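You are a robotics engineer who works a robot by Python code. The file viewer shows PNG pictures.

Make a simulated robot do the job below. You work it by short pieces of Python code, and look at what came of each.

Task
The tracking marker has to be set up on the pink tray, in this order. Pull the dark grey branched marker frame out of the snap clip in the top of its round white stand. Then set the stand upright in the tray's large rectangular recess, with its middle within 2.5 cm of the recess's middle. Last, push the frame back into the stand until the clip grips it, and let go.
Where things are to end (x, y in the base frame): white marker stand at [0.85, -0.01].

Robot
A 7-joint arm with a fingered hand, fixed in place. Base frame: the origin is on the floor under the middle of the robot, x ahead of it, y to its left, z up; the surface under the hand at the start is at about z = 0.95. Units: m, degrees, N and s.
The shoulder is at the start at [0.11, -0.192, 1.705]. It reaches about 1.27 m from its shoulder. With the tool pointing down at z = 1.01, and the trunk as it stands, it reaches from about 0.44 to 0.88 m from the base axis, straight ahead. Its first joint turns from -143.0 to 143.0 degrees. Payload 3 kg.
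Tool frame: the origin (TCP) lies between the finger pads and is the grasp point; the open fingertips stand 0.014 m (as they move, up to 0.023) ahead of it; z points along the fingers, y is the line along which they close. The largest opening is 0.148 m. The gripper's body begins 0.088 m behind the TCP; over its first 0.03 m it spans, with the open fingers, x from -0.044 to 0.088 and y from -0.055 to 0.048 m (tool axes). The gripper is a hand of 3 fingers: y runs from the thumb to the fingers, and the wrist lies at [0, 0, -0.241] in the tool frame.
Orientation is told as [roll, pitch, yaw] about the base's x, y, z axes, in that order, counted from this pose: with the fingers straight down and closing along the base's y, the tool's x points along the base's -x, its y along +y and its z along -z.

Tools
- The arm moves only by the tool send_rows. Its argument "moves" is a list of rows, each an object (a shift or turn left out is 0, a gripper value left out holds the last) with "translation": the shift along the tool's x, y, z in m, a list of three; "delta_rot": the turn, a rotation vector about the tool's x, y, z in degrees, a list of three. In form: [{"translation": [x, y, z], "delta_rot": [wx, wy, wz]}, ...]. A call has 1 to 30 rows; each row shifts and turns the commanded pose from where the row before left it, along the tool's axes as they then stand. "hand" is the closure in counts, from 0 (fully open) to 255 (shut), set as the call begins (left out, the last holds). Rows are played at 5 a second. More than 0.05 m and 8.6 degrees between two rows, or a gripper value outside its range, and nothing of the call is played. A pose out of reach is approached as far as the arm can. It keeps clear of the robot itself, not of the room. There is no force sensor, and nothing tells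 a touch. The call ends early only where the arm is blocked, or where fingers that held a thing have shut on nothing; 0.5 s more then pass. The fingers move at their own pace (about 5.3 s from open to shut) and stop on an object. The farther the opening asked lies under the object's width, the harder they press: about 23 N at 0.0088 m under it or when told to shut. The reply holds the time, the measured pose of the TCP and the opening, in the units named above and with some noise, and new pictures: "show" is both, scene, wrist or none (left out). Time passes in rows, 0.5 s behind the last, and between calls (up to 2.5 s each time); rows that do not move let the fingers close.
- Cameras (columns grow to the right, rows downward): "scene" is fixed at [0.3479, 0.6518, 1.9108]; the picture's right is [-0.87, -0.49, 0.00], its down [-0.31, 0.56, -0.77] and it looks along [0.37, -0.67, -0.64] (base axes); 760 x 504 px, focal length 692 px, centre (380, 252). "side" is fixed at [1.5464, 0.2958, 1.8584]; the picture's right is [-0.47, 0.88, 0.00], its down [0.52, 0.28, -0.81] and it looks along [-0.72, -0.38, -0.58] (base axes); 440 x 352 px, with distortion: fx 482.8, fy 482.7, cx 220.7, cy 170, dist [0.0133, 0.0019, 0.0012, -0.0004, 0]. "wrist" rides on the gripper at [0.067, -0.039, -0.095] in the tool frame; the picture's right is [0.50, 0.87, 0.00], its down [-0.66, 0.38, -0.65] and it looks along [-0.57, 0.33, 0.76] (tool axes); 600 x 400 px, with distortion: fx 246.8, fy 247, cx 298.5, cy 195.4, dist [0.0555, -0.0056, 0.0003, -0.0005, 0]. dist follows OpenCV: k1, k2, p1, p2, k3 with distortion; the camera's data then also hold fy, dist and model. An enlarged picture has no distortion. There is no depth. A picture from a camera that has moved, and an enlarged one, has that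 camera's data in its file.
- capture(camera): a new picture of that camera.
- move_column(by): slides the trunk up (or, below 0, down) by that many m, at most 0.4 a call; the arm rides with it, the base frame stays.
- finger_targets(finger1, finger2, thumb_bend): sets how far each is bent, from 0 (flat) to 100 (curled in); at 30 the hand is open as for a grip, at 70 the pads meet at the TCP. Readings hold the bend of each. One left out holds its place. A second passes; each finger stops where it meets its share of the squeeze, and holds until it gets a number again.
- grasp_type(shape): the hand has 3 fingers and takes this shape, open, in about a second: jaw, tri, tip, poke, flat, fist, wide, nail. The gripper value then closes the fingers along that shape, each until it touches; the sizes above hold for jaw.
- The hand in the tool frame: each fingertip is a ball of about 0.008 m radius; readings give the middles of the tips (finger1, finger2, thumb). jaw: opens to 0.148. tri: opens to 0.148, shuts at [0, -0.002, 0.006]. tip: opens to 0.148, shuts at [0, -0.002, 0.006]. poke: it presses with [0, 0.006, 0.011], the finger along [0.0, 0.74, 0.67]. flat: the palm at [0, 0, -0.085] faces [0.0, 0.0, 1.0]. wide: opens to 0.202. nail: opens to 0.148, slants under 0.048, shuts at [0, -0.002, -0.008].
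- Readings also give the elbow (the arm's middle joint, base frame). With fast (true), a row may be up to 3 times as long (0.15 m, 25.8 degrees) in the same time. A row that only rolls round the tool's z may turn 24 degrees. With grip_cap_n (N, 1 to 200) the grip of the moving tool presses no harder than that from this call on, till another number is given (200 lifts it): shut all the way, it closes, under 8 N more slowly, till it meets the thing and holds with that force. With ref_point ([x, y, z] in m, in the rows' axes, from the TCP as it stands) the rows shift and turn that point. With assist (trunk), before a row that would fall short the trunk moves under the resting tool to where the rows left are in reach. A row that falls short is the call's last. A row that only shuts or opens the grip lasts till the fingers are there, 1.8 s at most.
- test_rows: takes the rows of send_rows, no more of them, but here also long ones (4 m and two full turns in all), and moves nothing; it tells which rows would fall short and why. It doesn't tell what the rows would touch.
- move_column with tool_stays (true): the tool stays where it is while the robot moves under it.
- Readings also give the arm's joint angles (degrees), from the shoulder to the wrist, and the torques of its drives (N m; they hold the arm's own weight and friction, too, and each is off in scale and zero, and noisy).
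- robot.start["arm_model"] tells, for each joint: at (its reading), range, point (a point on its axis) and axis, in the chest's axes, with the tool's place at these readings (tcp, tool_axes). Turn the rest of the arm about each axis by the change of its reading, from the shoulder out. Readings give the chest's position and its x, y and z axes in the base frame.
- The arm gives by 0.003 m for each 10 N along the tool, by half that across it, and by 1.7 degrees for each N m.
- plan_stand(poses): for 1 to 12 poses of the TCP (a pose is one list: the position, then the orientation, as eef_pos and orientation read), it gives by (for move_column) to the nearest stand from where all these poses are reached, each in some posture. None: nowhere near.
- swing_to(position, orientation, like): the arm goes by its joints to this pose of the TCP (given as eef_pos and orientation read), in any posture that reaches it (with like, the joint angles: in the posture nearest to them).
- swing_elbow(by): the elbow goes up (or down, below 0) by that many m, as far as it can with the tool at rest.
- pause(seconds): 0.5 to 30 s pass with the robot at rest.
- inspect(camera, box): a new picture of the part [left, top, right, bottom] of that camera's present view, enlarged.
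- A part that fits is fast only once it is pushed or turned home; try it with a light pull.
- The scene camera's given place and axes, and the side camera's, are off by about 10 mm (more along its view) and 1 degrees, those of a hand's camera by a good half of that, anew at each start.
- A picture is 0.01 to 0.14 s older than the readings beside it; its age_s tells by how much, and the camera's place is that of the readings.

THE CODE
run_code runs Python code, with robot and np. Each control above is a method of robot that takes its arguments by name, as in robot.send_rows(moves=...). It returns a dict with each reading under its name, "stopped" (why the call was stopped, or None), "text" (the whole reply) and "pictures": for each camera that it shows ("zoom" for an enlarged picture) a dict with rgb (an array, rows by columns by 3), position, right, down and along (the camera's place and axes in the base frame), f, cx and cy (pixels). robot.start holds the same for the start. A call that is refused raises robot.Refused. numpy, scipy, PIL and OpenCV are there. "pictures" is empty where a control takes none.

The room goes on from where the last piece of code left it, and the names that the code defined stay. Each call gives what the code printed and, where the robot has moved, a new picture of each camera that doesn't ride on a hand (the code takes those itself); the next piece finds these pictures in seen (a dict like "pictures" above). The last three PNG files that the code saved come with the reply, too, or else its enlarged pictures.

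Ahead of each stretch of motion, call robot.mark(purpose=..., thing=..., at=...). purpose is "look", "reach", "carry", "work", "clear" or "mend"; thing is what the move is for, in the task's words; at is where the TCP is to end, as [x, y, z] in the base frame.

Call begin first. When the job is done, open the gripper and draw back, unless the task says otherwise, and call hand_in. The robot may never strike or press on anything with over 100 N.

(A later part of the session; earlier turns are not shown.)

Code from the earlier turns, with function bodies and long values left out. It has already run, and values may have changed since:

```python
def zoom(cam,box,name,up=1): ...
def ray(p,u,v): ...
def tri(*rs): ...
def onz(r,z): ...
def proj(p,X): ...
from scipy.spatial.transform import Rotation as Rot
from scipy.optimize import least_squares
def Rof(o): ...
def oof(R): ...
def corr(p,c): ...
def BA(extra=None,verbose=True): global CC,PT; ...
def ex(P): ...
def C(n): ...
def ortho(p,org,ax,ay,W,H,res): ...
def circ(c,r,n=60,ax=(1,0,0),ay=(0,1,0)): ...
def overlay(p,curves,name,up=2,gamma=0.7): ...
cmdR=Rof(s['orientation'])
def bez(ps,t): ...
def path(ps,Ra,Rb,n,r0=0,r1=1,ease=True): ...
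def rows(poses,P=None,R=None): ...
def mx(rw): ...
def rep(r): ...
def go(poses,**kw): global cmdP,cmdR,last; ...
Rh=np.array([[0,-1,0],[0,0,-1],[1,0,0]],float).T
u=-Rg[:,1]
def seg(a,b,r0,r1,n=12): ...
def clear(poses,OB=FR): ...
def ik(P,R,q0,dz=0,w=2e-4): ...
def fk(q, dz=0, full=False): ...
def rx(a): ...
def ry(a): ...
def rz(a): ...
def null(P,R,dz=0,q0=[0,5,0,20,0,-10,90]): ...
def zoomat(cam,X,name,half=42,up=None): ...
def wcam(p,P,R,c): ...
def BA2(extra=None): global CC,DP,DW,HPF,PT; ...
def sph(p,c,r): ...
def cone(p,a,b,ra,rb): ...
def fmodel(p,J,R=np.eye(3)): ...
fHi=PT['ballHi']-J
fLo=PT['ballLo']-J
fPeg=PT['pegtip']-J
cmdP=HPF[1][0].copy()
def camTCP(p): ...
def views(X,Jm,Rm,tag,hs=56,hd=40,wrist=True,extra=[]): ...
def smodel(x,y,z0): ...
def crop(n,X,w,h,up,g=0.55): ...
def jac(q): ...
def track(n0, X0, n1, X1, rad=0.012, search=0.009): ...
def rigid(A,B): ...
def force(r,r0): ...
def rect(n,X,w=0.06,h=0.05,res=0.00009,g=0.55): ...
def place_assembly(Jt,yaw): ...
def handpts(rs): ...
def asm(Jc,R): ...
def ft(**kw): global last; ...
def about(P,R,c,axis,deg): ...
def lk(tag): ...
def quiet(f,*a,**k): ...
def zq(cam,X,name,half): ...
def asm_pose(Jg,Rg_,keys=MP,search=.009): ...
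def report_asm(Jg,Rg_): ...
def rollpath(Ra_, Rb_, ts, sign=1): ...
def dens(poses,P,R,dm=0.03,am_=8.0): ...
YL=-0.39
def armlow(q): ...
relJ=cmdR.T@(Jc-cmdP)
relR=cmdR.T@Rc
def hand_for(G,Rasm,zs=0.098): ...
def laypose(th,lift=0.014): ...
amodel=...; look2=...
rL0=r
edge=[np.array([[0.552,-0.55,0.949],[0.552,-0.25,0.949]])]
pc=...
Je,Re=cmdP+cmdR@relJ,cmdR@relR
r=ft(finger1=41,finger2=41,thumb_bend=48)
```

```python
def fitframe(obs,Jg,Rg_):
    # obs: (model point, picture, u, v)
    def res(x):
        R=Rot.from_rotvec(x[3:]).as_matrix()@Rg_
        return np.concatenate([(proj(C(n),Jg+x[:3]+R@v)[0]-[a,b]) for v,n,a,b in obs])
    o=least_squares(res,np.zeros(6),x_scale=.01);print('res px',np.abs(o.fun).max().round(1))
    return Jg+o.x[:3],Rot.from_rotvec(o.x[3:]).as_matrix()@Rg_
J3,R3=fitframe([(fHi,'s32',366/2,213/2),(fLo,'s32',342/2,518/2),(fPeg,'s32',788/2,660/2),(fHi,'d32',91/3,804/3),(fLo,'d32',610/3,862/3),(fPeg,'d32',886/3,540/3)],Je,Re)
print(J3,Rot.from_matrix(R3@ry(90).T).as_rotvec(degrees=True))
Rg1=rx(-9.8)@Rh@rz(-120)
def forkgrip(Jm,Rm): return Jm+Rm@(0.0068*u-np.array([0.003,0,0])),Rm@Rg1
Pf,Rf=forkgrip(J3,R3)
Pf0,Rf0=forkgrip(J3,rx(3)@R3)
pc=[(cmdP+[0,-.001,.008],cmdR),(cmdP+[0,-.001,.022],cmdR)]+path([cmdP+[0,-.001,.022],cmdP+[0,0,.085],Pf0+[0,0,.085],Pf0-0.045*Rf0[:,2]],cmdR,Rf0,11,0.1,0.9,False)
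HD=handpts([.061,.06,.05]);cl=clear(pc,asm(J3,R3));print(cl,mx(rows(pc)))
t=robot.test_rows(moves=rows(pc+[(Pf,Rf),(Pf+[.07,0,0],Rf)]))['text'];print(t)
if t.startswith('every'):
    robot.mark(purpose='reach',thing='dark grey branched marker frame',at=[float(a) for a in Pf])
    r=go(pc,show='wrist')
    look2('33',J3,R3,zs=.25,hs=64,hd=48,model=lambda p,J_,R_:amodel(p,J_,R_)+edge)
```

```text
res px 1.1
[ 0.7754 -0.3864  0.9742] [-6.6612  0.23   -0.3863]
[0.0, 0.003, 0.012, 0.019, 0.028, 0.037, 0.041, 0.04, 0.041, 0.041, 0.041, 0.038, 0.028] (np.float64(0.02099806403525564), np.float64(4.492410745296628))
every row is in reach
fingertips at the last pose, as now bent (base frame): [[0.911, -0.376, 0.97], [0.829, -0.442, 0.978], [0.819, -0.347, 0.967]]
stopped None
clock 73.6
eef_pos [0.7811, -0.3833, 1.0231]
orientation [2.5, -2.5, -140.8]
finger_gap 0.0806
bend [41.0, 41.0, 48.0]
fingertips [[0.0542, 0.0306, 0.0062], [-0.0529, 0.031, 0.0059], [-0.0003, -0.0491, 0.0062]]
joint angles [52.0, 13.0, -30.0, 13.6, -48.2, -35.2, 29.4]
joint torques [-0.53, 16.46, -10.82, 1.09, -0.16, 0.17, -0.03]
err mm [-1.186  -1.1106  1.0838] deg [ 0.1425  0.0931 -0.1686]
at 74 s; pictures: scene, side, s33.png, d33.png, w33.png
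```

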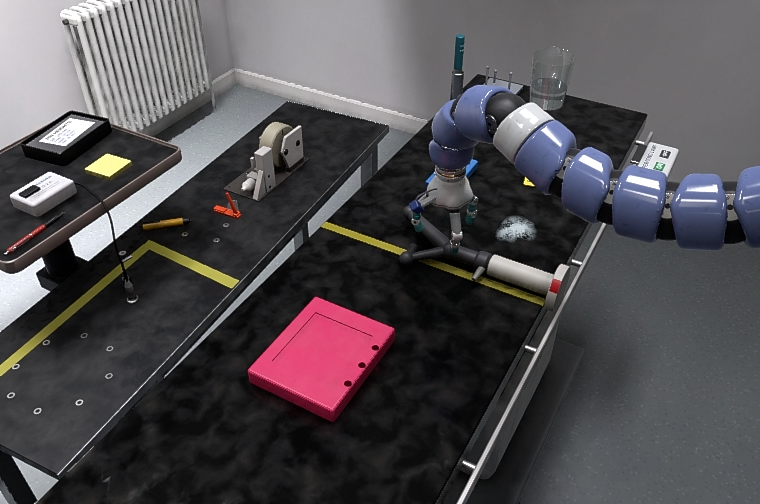

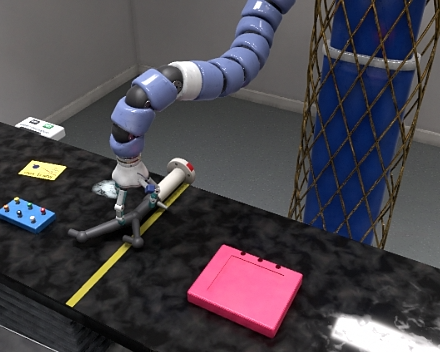

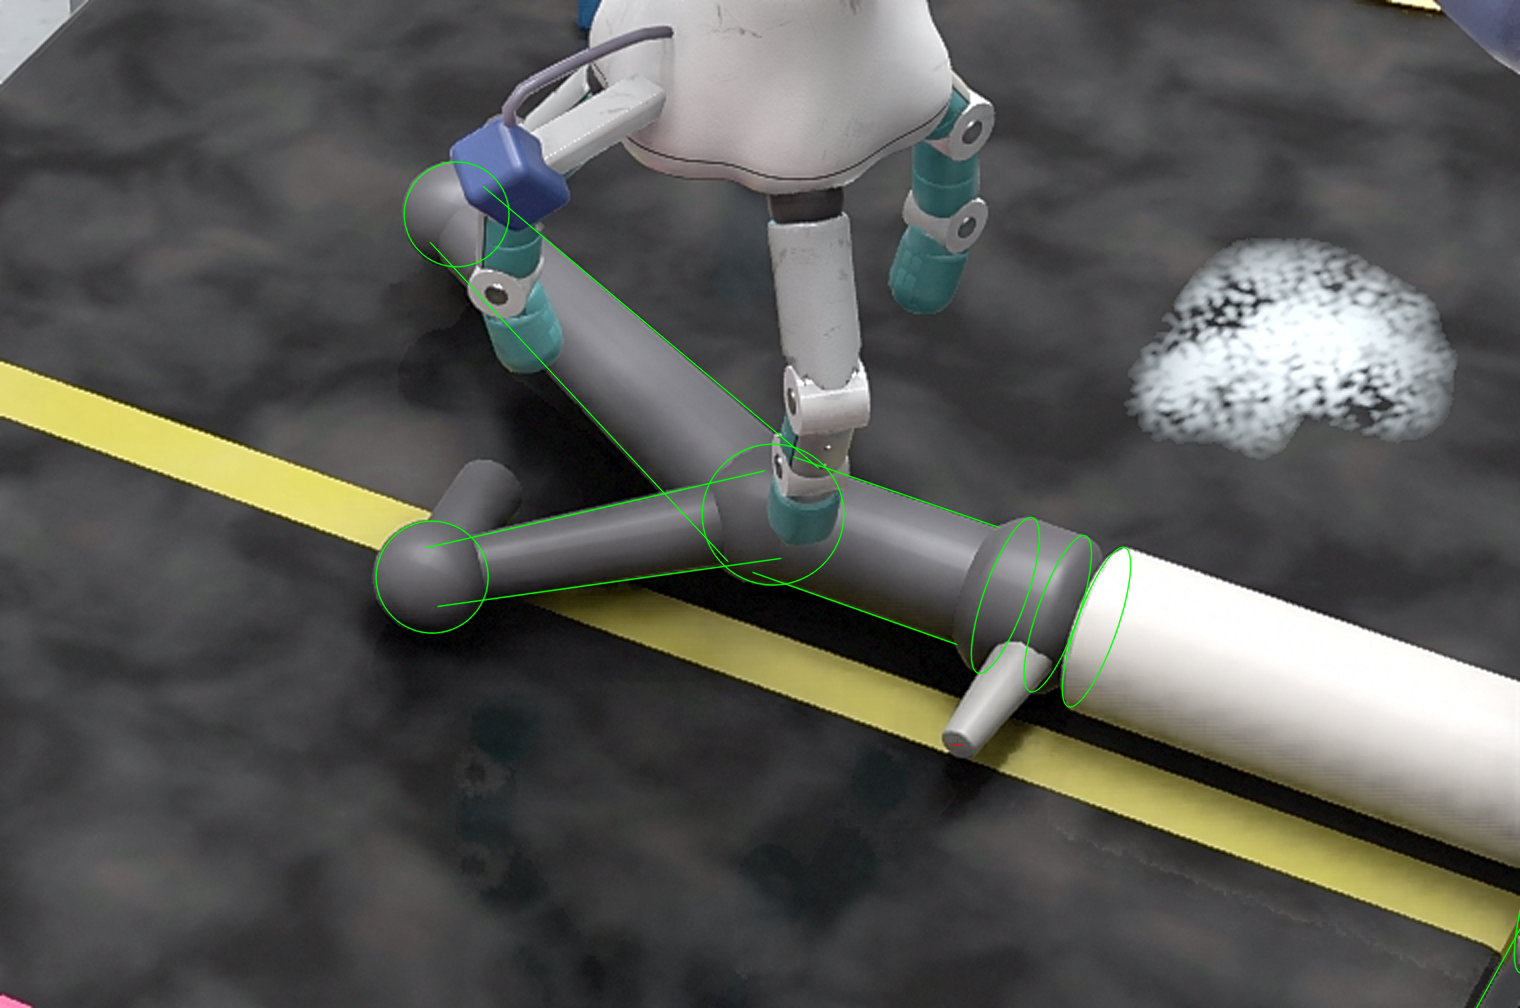

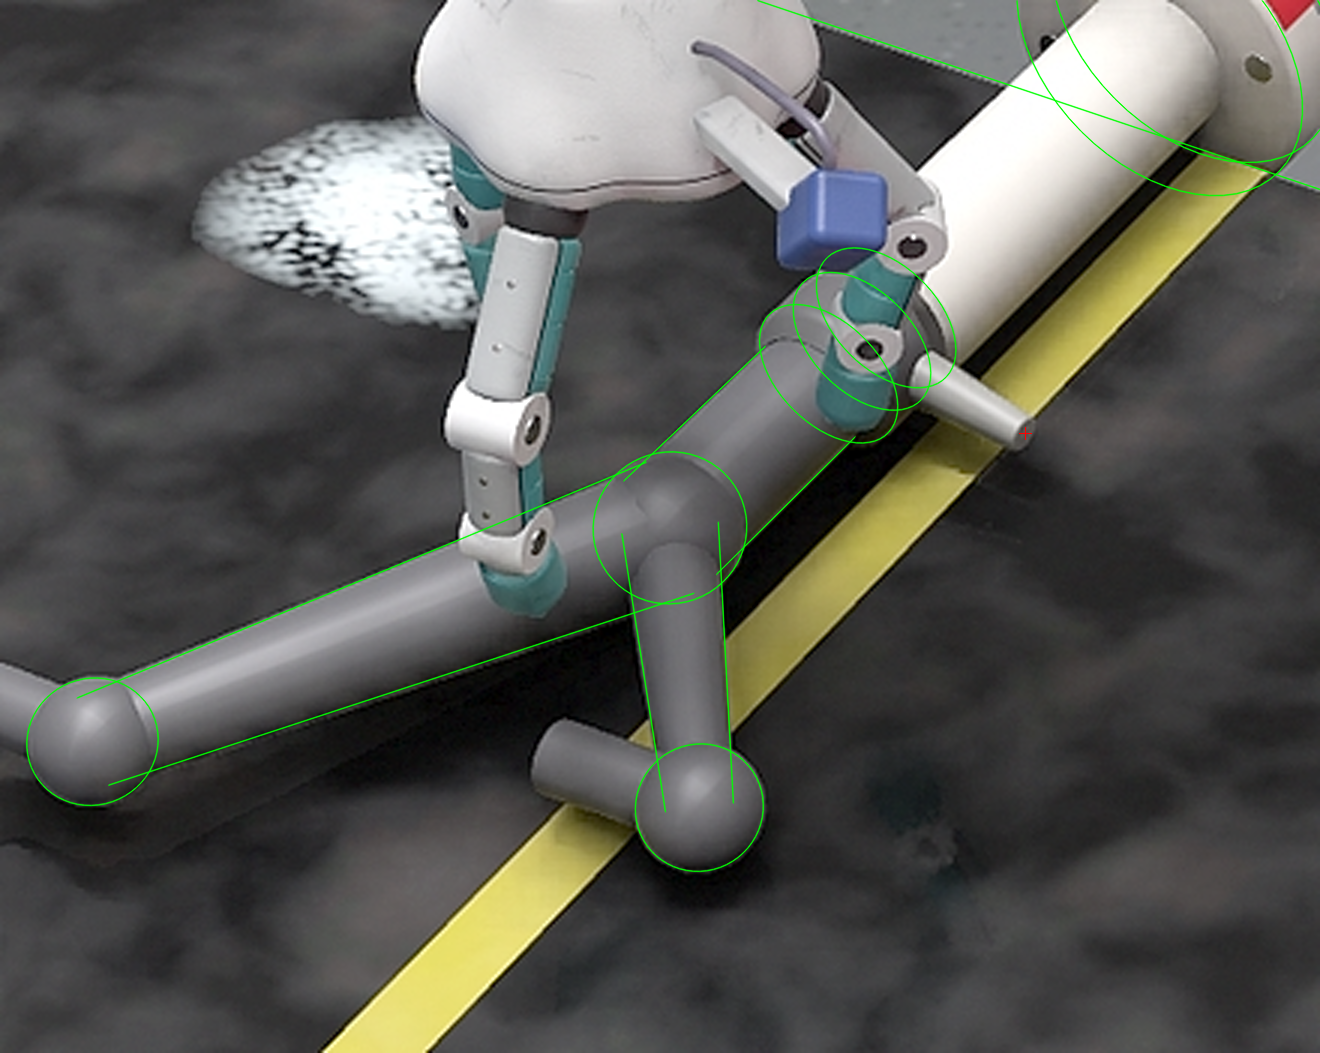

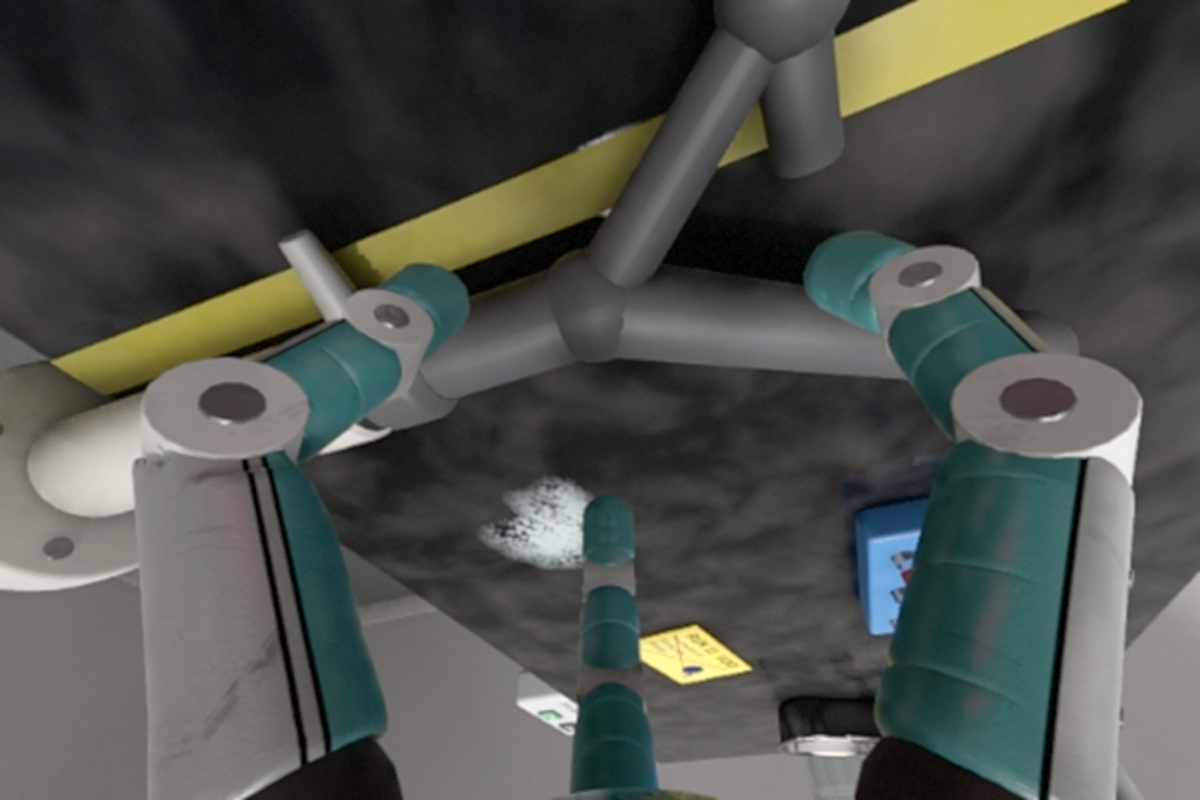

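```python
r=ft(finger1=50,finger2=50,thumb_bend=50)
pc=path([cmdP,Pf-0.02*Rf[:,2],Pf],cmdR,Rf,6,0,0.6)
r=go(pc);rF0=r
if not r['stopped']:
    r=go([(cmdP,cmdR)],hand=255);print('F',force(r,rF0))
look2('34',J3,R3,zs=.2,hs=70,hd=52,model=lambda p,J_,R_:amodel(p,J_,R_)+edge)
```

```text
{'finger1': 50, 'finger2': 50, 'thumb_bend': 50} -> None 74.5 [50.0, 50.0, 50.0] [44.5, 45.1, 45.1] [[0.0384, 0.0224, 0.0058], [-0.0387, 0.0232, 0.0066], [0.0005, -0.0451, 0.006]] F [-4.4935  5.3039 14.2848]
stopped None
clock 76.1
eef_pos [0.7797, -0.3854, 0.9764]
orientation [4.9, -4.4, -140.9]
finger_gap 0.0631
bend [50.0, 50.0, 50.0]
fingertips [[0.0384, 0.0224, 0.0058], [-0.039, 0.0222, 0.0057], [0.0005, -0.0451, 0.006]]
joint angles [50.4, 12.8, -27.9, 12.5, -47.8, -33.0, 32.0]
joint torques [0.12, 15.85, -10.95, 3.45, -0.38, -0.29, 0.0]
err mm [-2.3882 -0.4873 -0.6364] deg [ 0.0852  0.0459 -0.1277]
stopped None
clock 76.9
eef_pos [0.7797, -0.3854, 0.9764]
orientation [4.8, -4.3, -141.0]
finger_gap 0.0541
bend [54.0, 54.0, 56.0]
fingertips [[0.0315, 0.0197, 0.0059], [-0.0332, 0.0183, 0.0054], [0.0003, -0.0332, 0.0058]]
joint angles [50.4, 12.7, -27.9, 12.5, -47.9, -33.0, 32.0]
joint torques [0.18, 15.91, -10.16, 3.32, -0.34, 0.02, 0.09]
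err mm [-2.3882 -0.4873 -0.6364] deg [ 0.2257  0.0312 -0.2353]
F [ 1.6772 -0.8985 -2.01  ]
at 77 s; pictures: scene, side, s34.png, d34.png, w34.png
```

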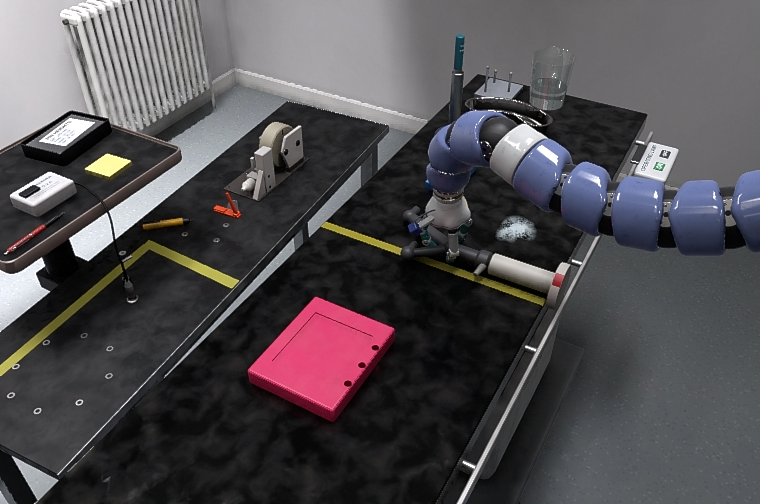

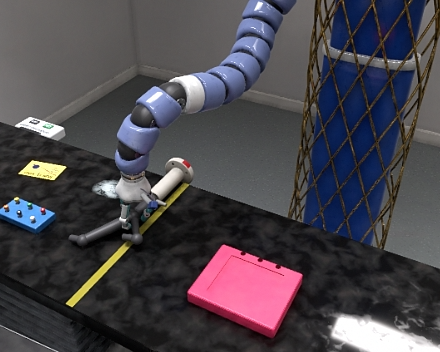

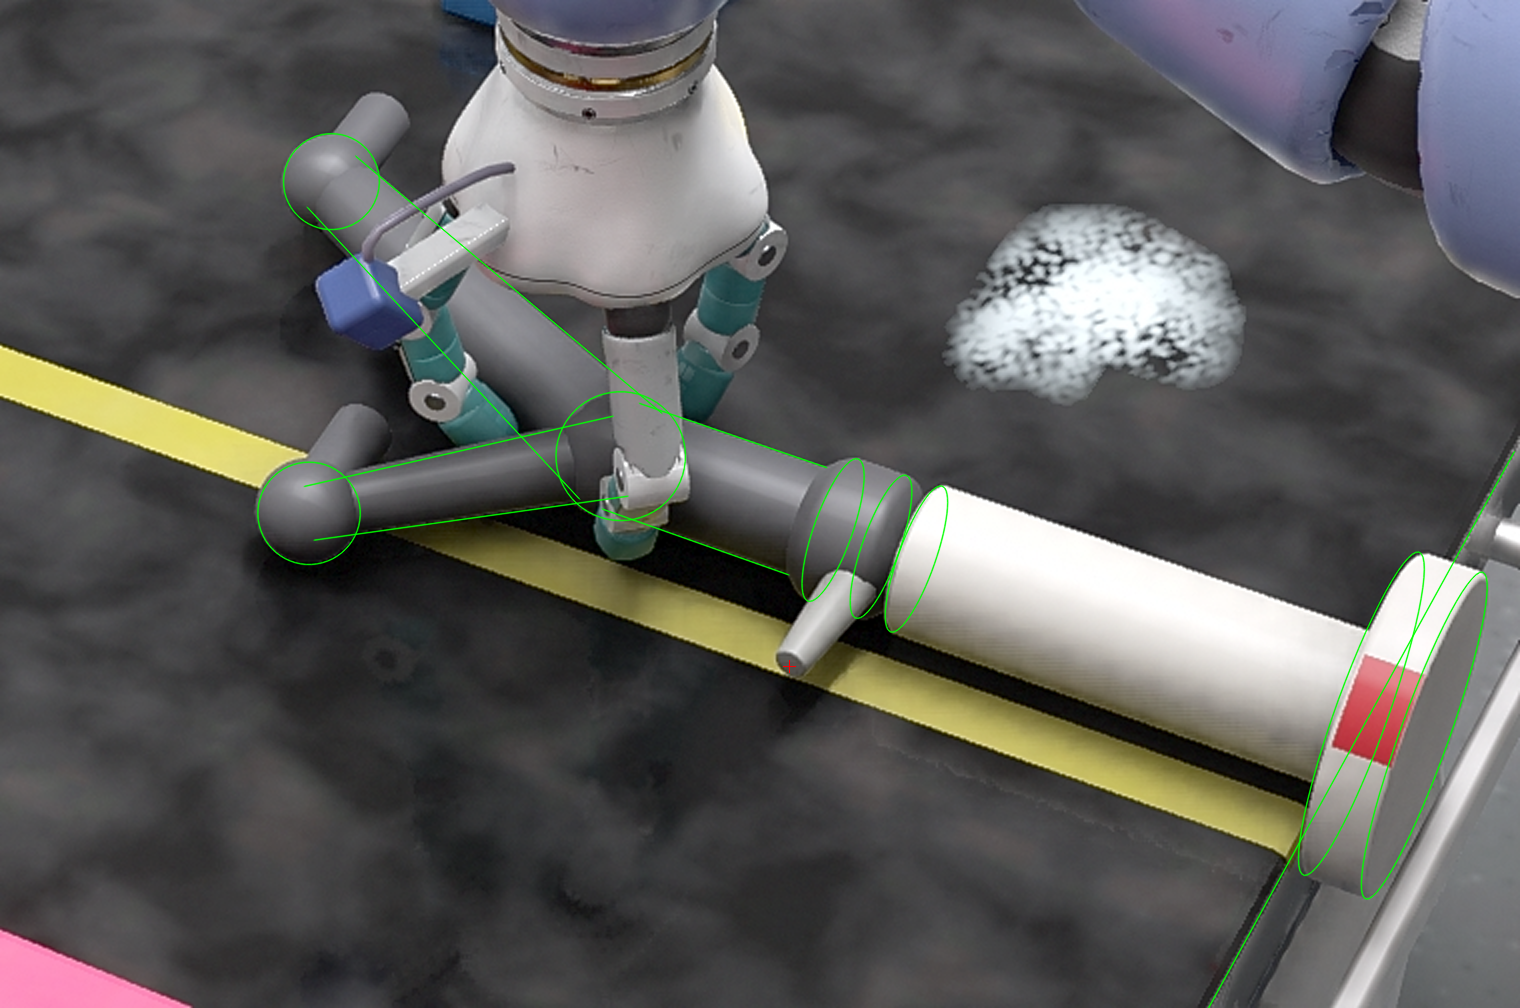

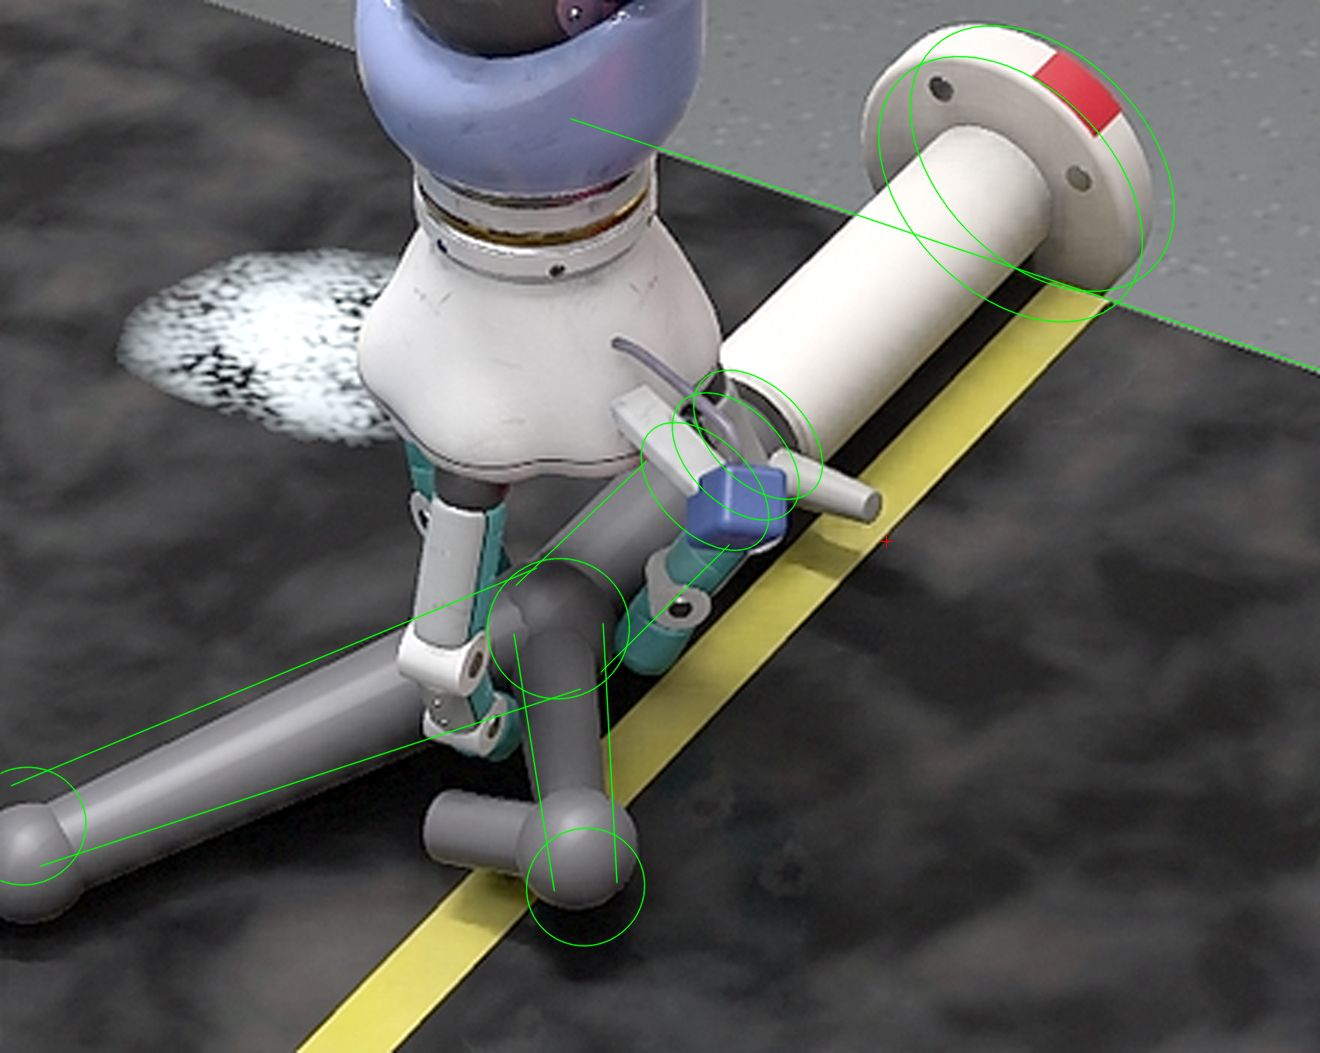

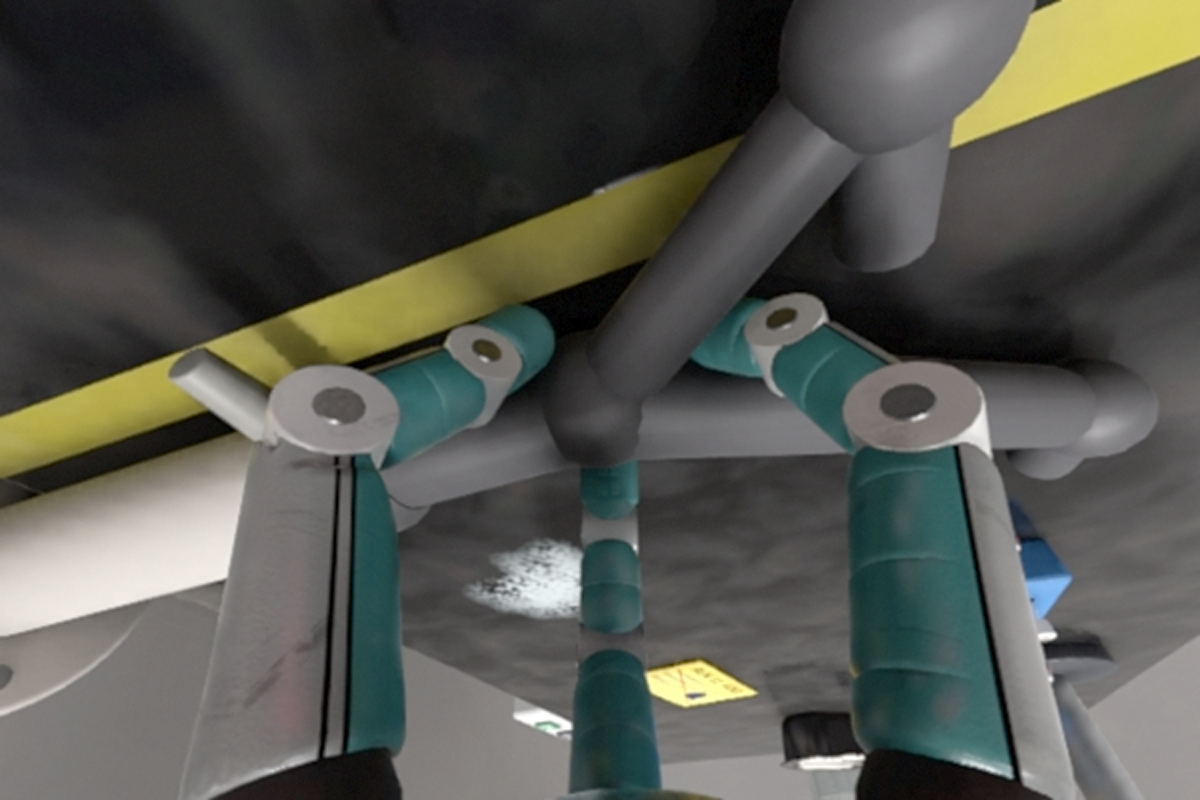

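```python
look2('35',J3+[0,-.004,0],rx(11)@R3,zs=.22,hs=64,hd=50,model=lambda p,J_,R_:amodel(p,J_,R_)+edge)
print(last['text'])
```

```text
clock: 76.9
eef_pos: [0.7797, -0.3854, 0.9764]
orientation: [4.8, -4.3, -141.0]
finger_gap: 0.0541
shape: jaw
bend: [54.0, 54.0, 56.0]
fingertips: [[0.0315, 0.0197, 0.0059], [-0.0332, 0.0183, 0.0054], [0.0003, -0.0332, 0.0058]]
joint angles: [50.4, 12.7, -27.9, 12.5, -47.9, -33.0, 32.0]
joint torques: [0.18, 15.91, -10.16, 3.32, -0.34, 0.02, 0.09]
elbow: [0.5318, -0.2629, 1.2844]
joints allow a turn about the tool's z of: [140.0, -230.0]
trunk travel left (down, up): [-0.823, 0.067]
chest position: [0.0038, -0.0028, 1.621]
chest axes: [[1.0, 0.0, -0.0018], [0.0, 1.0, 0.0017], [0.0018, -0.0017, 1.0]]
at 77 s; pictures: s35.png, d35.png, w35.png
```

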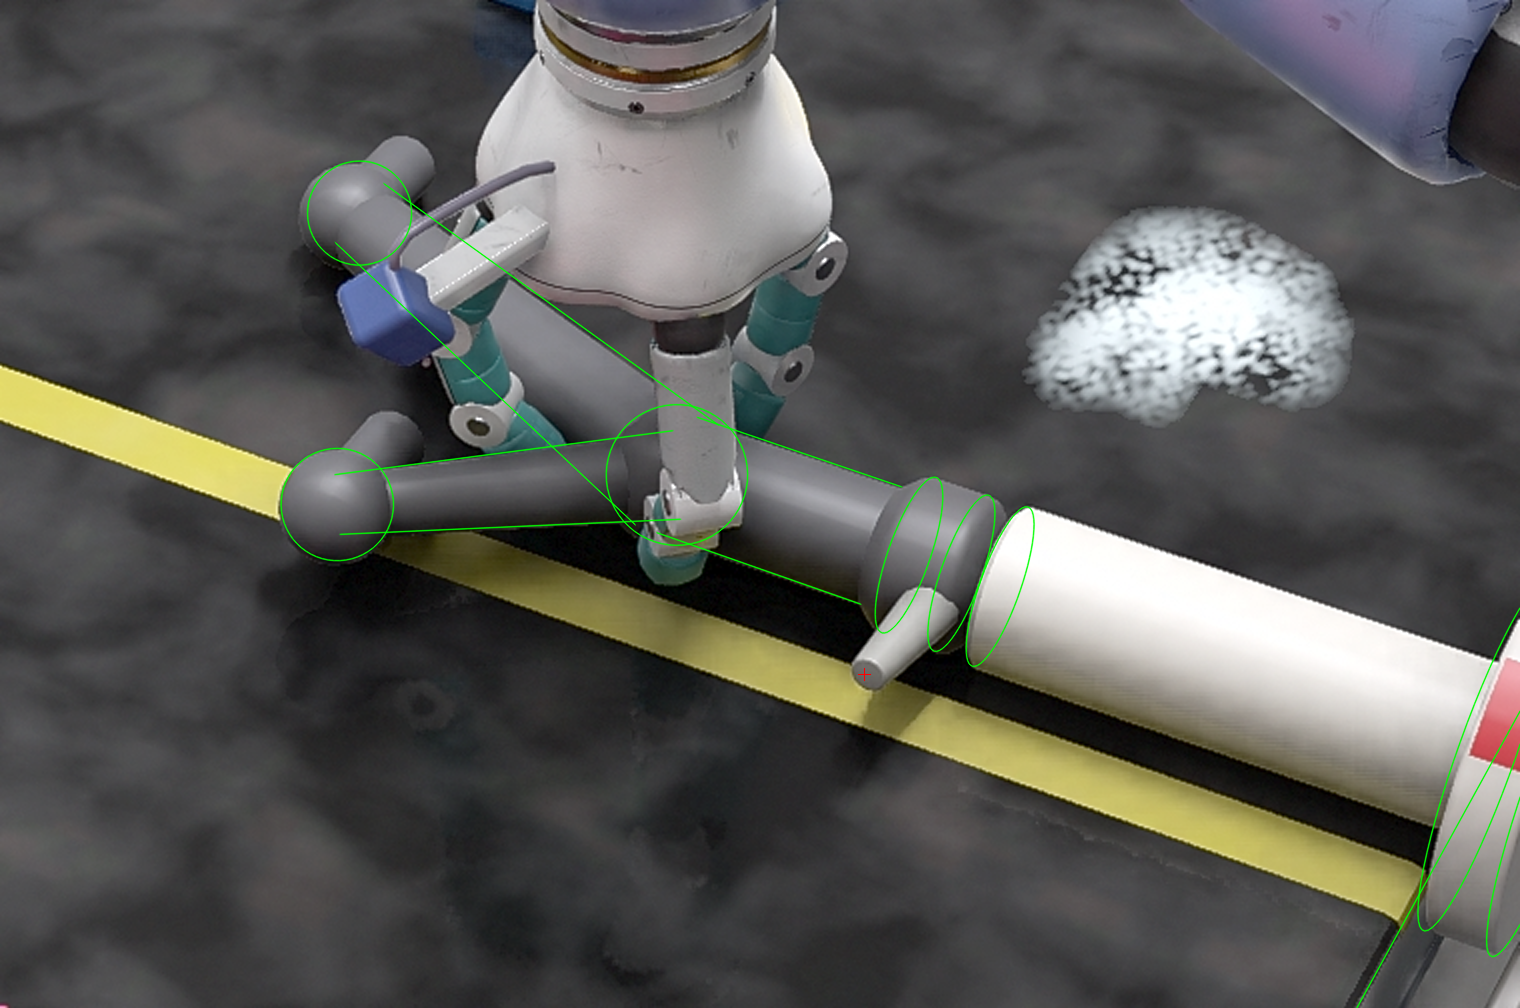

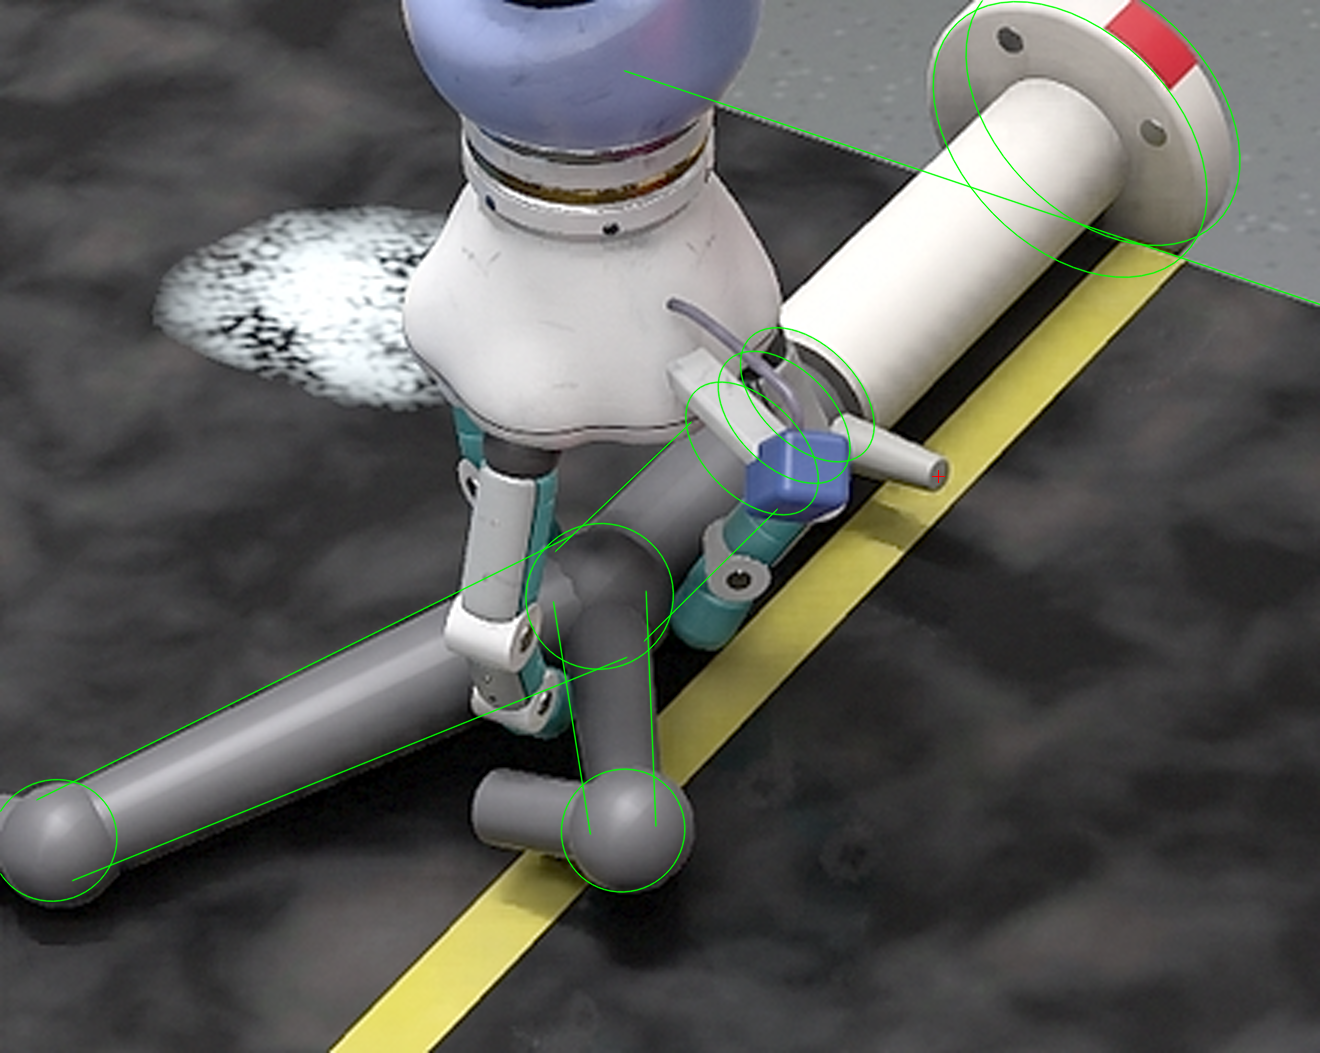

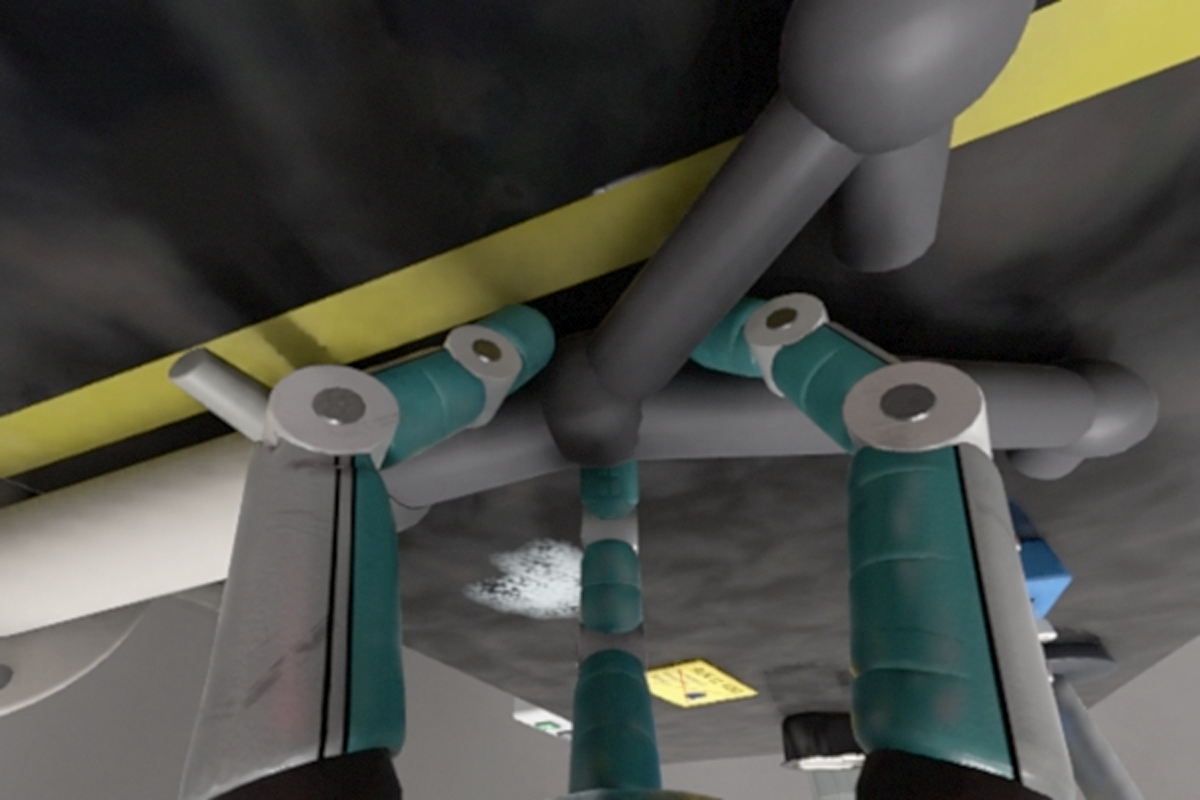

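```python
J3,R3=fitframe([(fHi,'s35',352/2,215/2),(fLo,'s35',336/2,508/2),(fPeg,'s35',867/2,675/2),(fHi,'d35',58/3,845/3),(fLo,'d35',630/3,830/3),(fPeg,'d35',939/3,474/3)],J3,rx(11)@R3)
print(J3,Rot.from_matrix(R3@ry(90).T).as_rotvec(degrees=True))
Pf,Rf=forkgrip(J3,R3);Pf=Pf+[0.0015,0.0005,0]
r=go(path([cmdP,Pf],cmdR,Rf,3),hand=135);rF0=r
r=go([(cmdP,cmdR)],hand=255);print('F',force(r,rF0))
look2('36',J3,R3,zs=.2,hs=70,hd=52,model=lambda p,J_,R_:amodel(p,J_,R_)+edge)
```

```text
res px 0.3
[ 0.7755 -0.3896  0.9743] [4.2826 0.2056 0.3845]
stopped None
clock 78.7
eef_pos [0.7813, -0.3878, 0.9784]
orientation [-3.4, 2.4, -139.8]
finger_gap 0.0694
bend [51.0, 51.0, 51.0]
fingertips [[0.038, 0.0223, 0.006], [-0.0376, 0.0225, 0.0067], [0.0, -0.0425, 0.0061]]
joint angles [56.1, 14.5, -27.1, 10.9, -32.9, -33.6, 30.8]
joint torques [1.03, 16.06, -9.95, 2.36, 0.11, 0.02, -0.05]
err mm [-2.3643  0.3124  1.034 ] deg [-0.1365  0.1378  0.0919]
stopped None
clock 80.4
eef_pos [0.7813, -0.388, 0.9779]
orientation [-3.4, 2.4, -139.8]
finger_gap 0.039
bend [60.0, 59.0, 60.0]
fingertips [[0.0229, 0.0125, 0.0058], [-0.0234, 0.0157, 0.0064], [0.0001, -0.0255, 0.0054]]
joint angles [56.1, 14.5, -27.0, 10.8, -32.8, -33.6, 30.9]
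joint torques [0.02, 17.48, -11.53, 4.54, 0.06, -0.34, -0.02]
err mm [-2.3643  0.1124  0.534 ] deg [-0.1365  0.1378  0.0919]
F [-0.9199  0.9801  5.1264]
at 80 s; pictures: scene, side, s36.png, d36.png, w36.png
```

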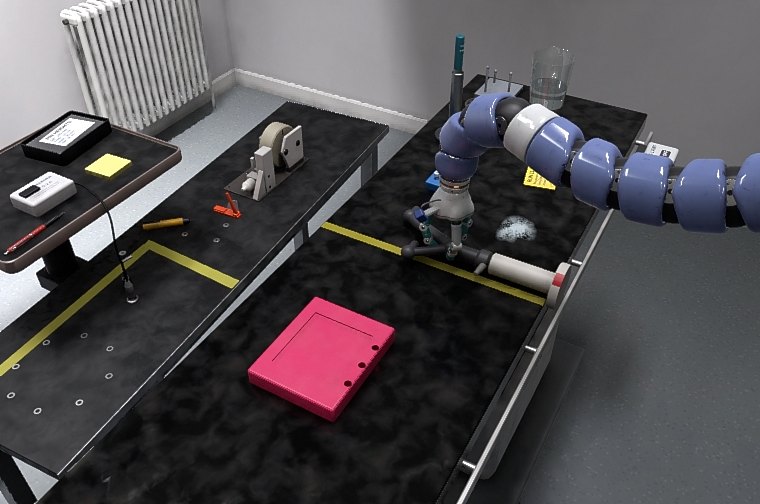

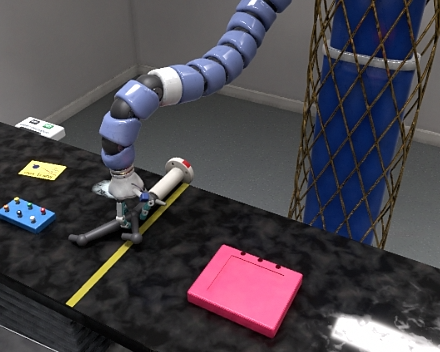

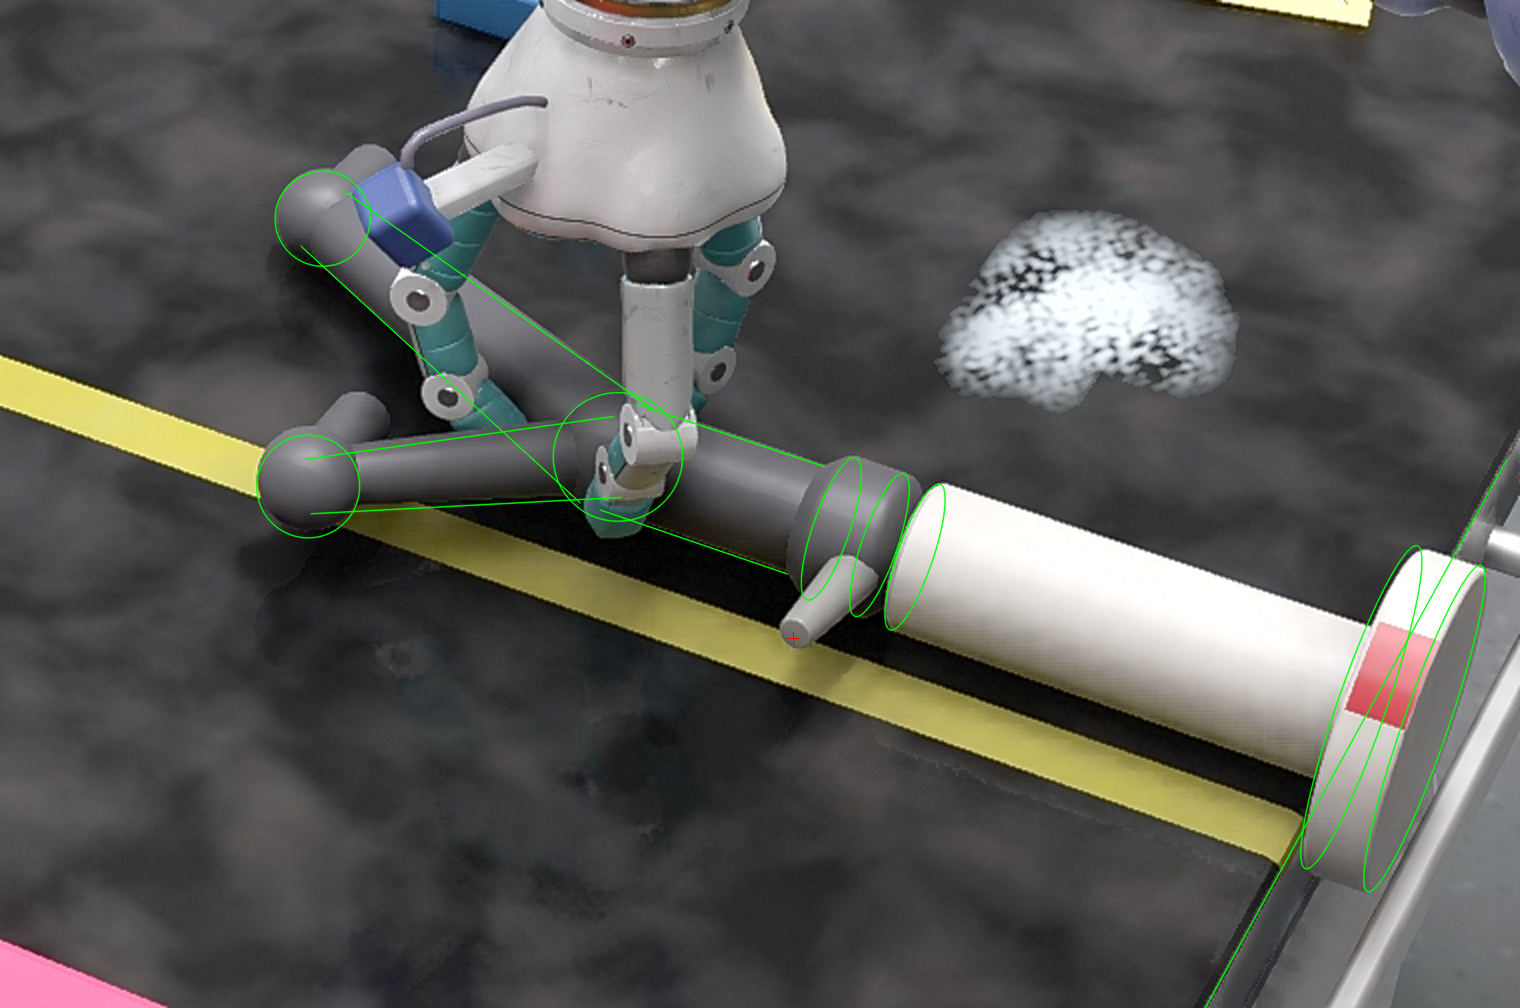

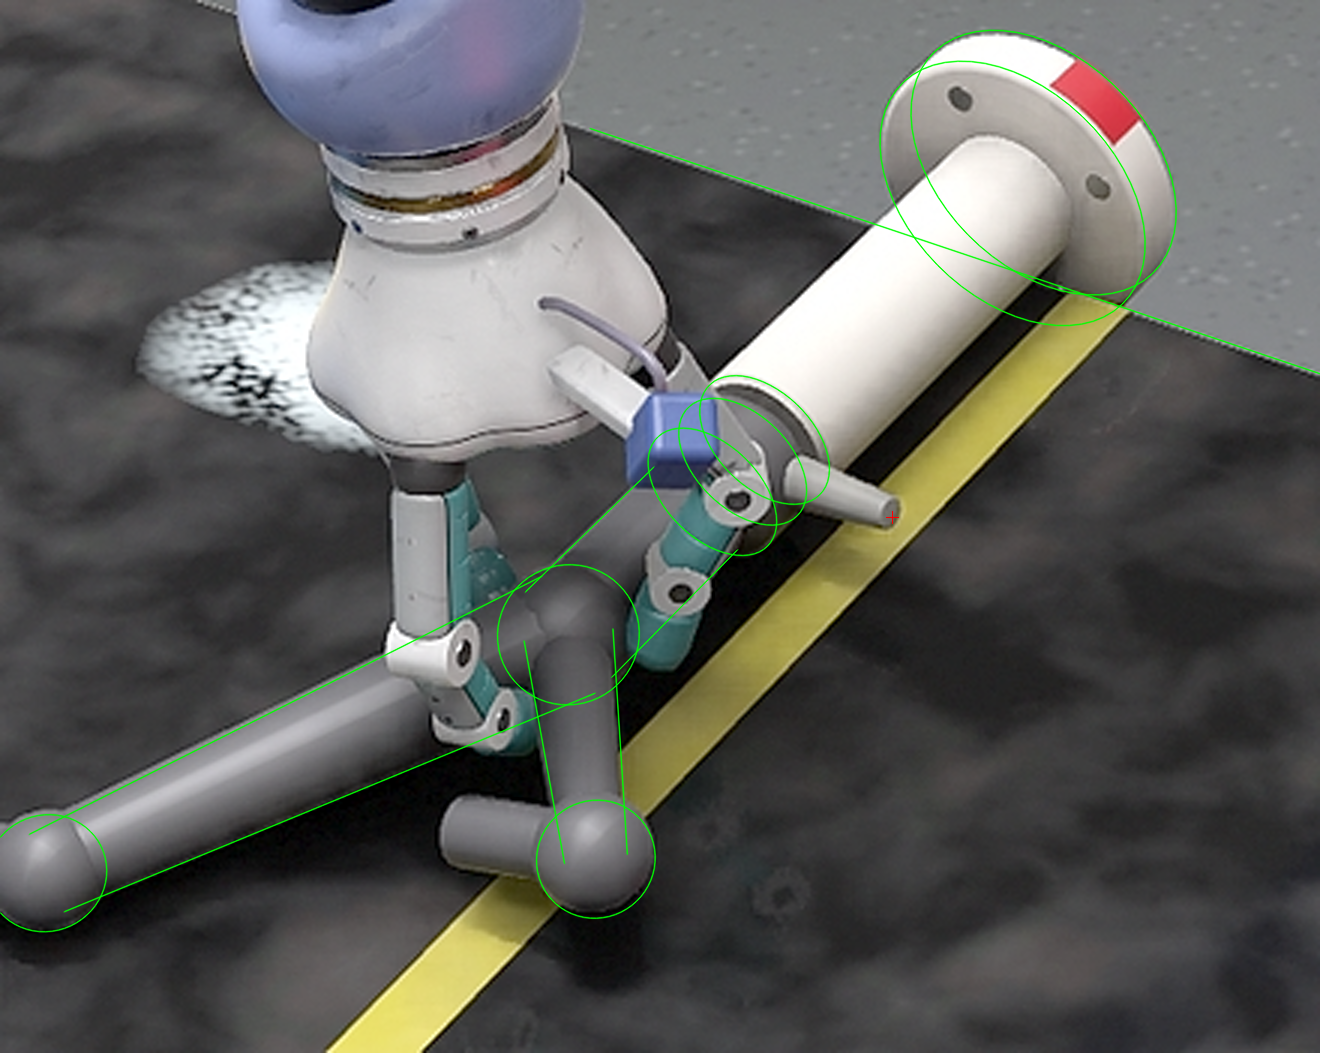

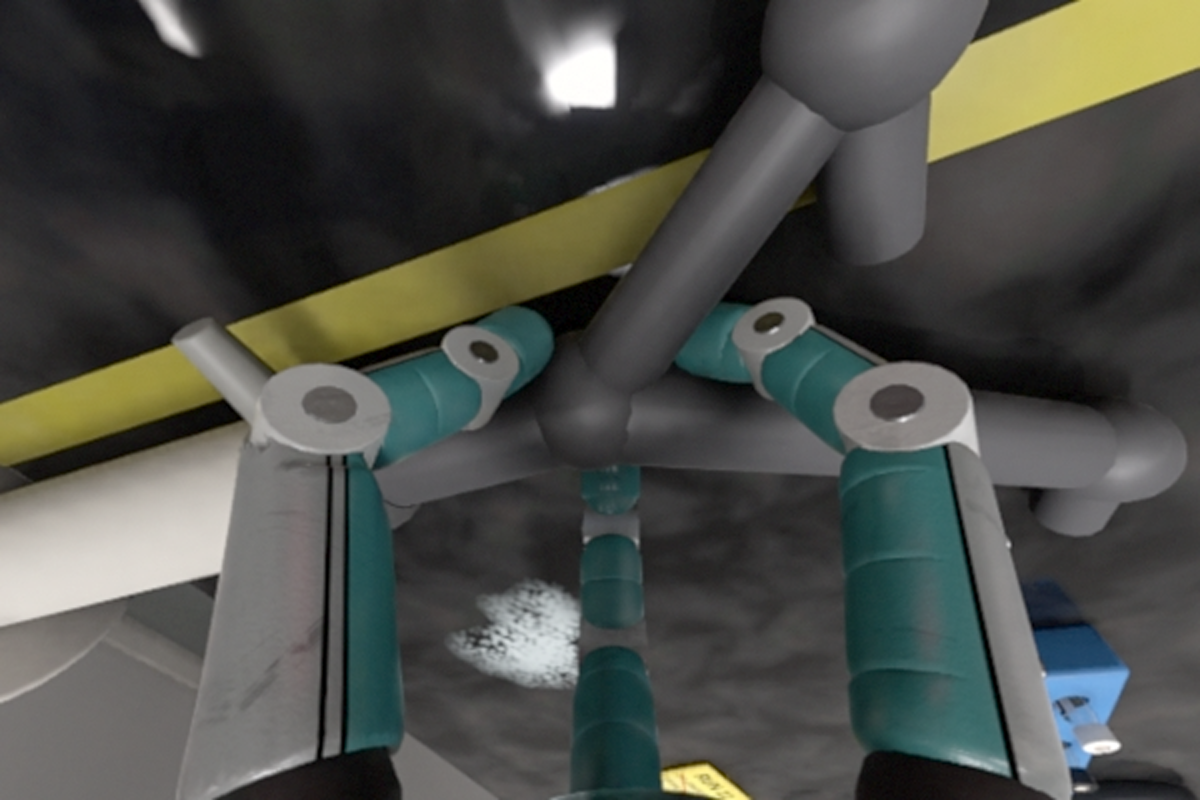

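```python
Pq=cmdP.copy();Rq=cmdR.copy();e0=np.array(last['eef_pos'])-cmdP
dirx=np.array([1,0.004,0.])
robot.mark(purpose='work',thing='dark grey branched marker frame',at=[float(a) for a in Pq+.05*dirx])
Fmax=0
def step(ds):
    r=quiet(go,[(Pq+d*dirx,Rq) for d in ds]);F=force(r,rF0)
    print(ds[-1],r['stopped'],'lag mm',((np.array(r['eef_pos'])-cmdP-e0)*1000).round(1),'F',F.round(1),r['bend'],r['fingertips'])
    return r,F
for ds in ((.002,.004,.006,.008),(.010,),(.012,),(.014,)):
    r,F=step(ds)
    if r['stopped'] or np.linalg.norm(F)>50 or F[0]<Fmax-8: break
    Fmax=max(Fmax,F[0])
look2('37',J3+[.0035,0,0],R3,zs=.16,hs=64,hd=50,model=lambda p,J_,R_:amodel(p,J_,R_)+edge)
```

```text
0.008 None lag mm [-1.9 -0.4 -1. ] F [ 35.4  -1.5 -10.5] [61.0, 59.0, 60.0] [[0.0224, 0.0115, 0.0055], [-0.0248, 0.0123, 0.0063], [0.0009, -0.0255, 0.0058]]
0.01 None lag mm [ 0.4  0.1 -1. ] F [0.2 1.  2.4] [61.0, 59.0, 60.0] [[0.0222, 0.013, 0.0048], [-0.0249, 0.014, 0.0057], [0.0001, -0.0257, 0.0052]]
at 83 s; pictures: scene, side, s37.png, d37.png, w37.png
```

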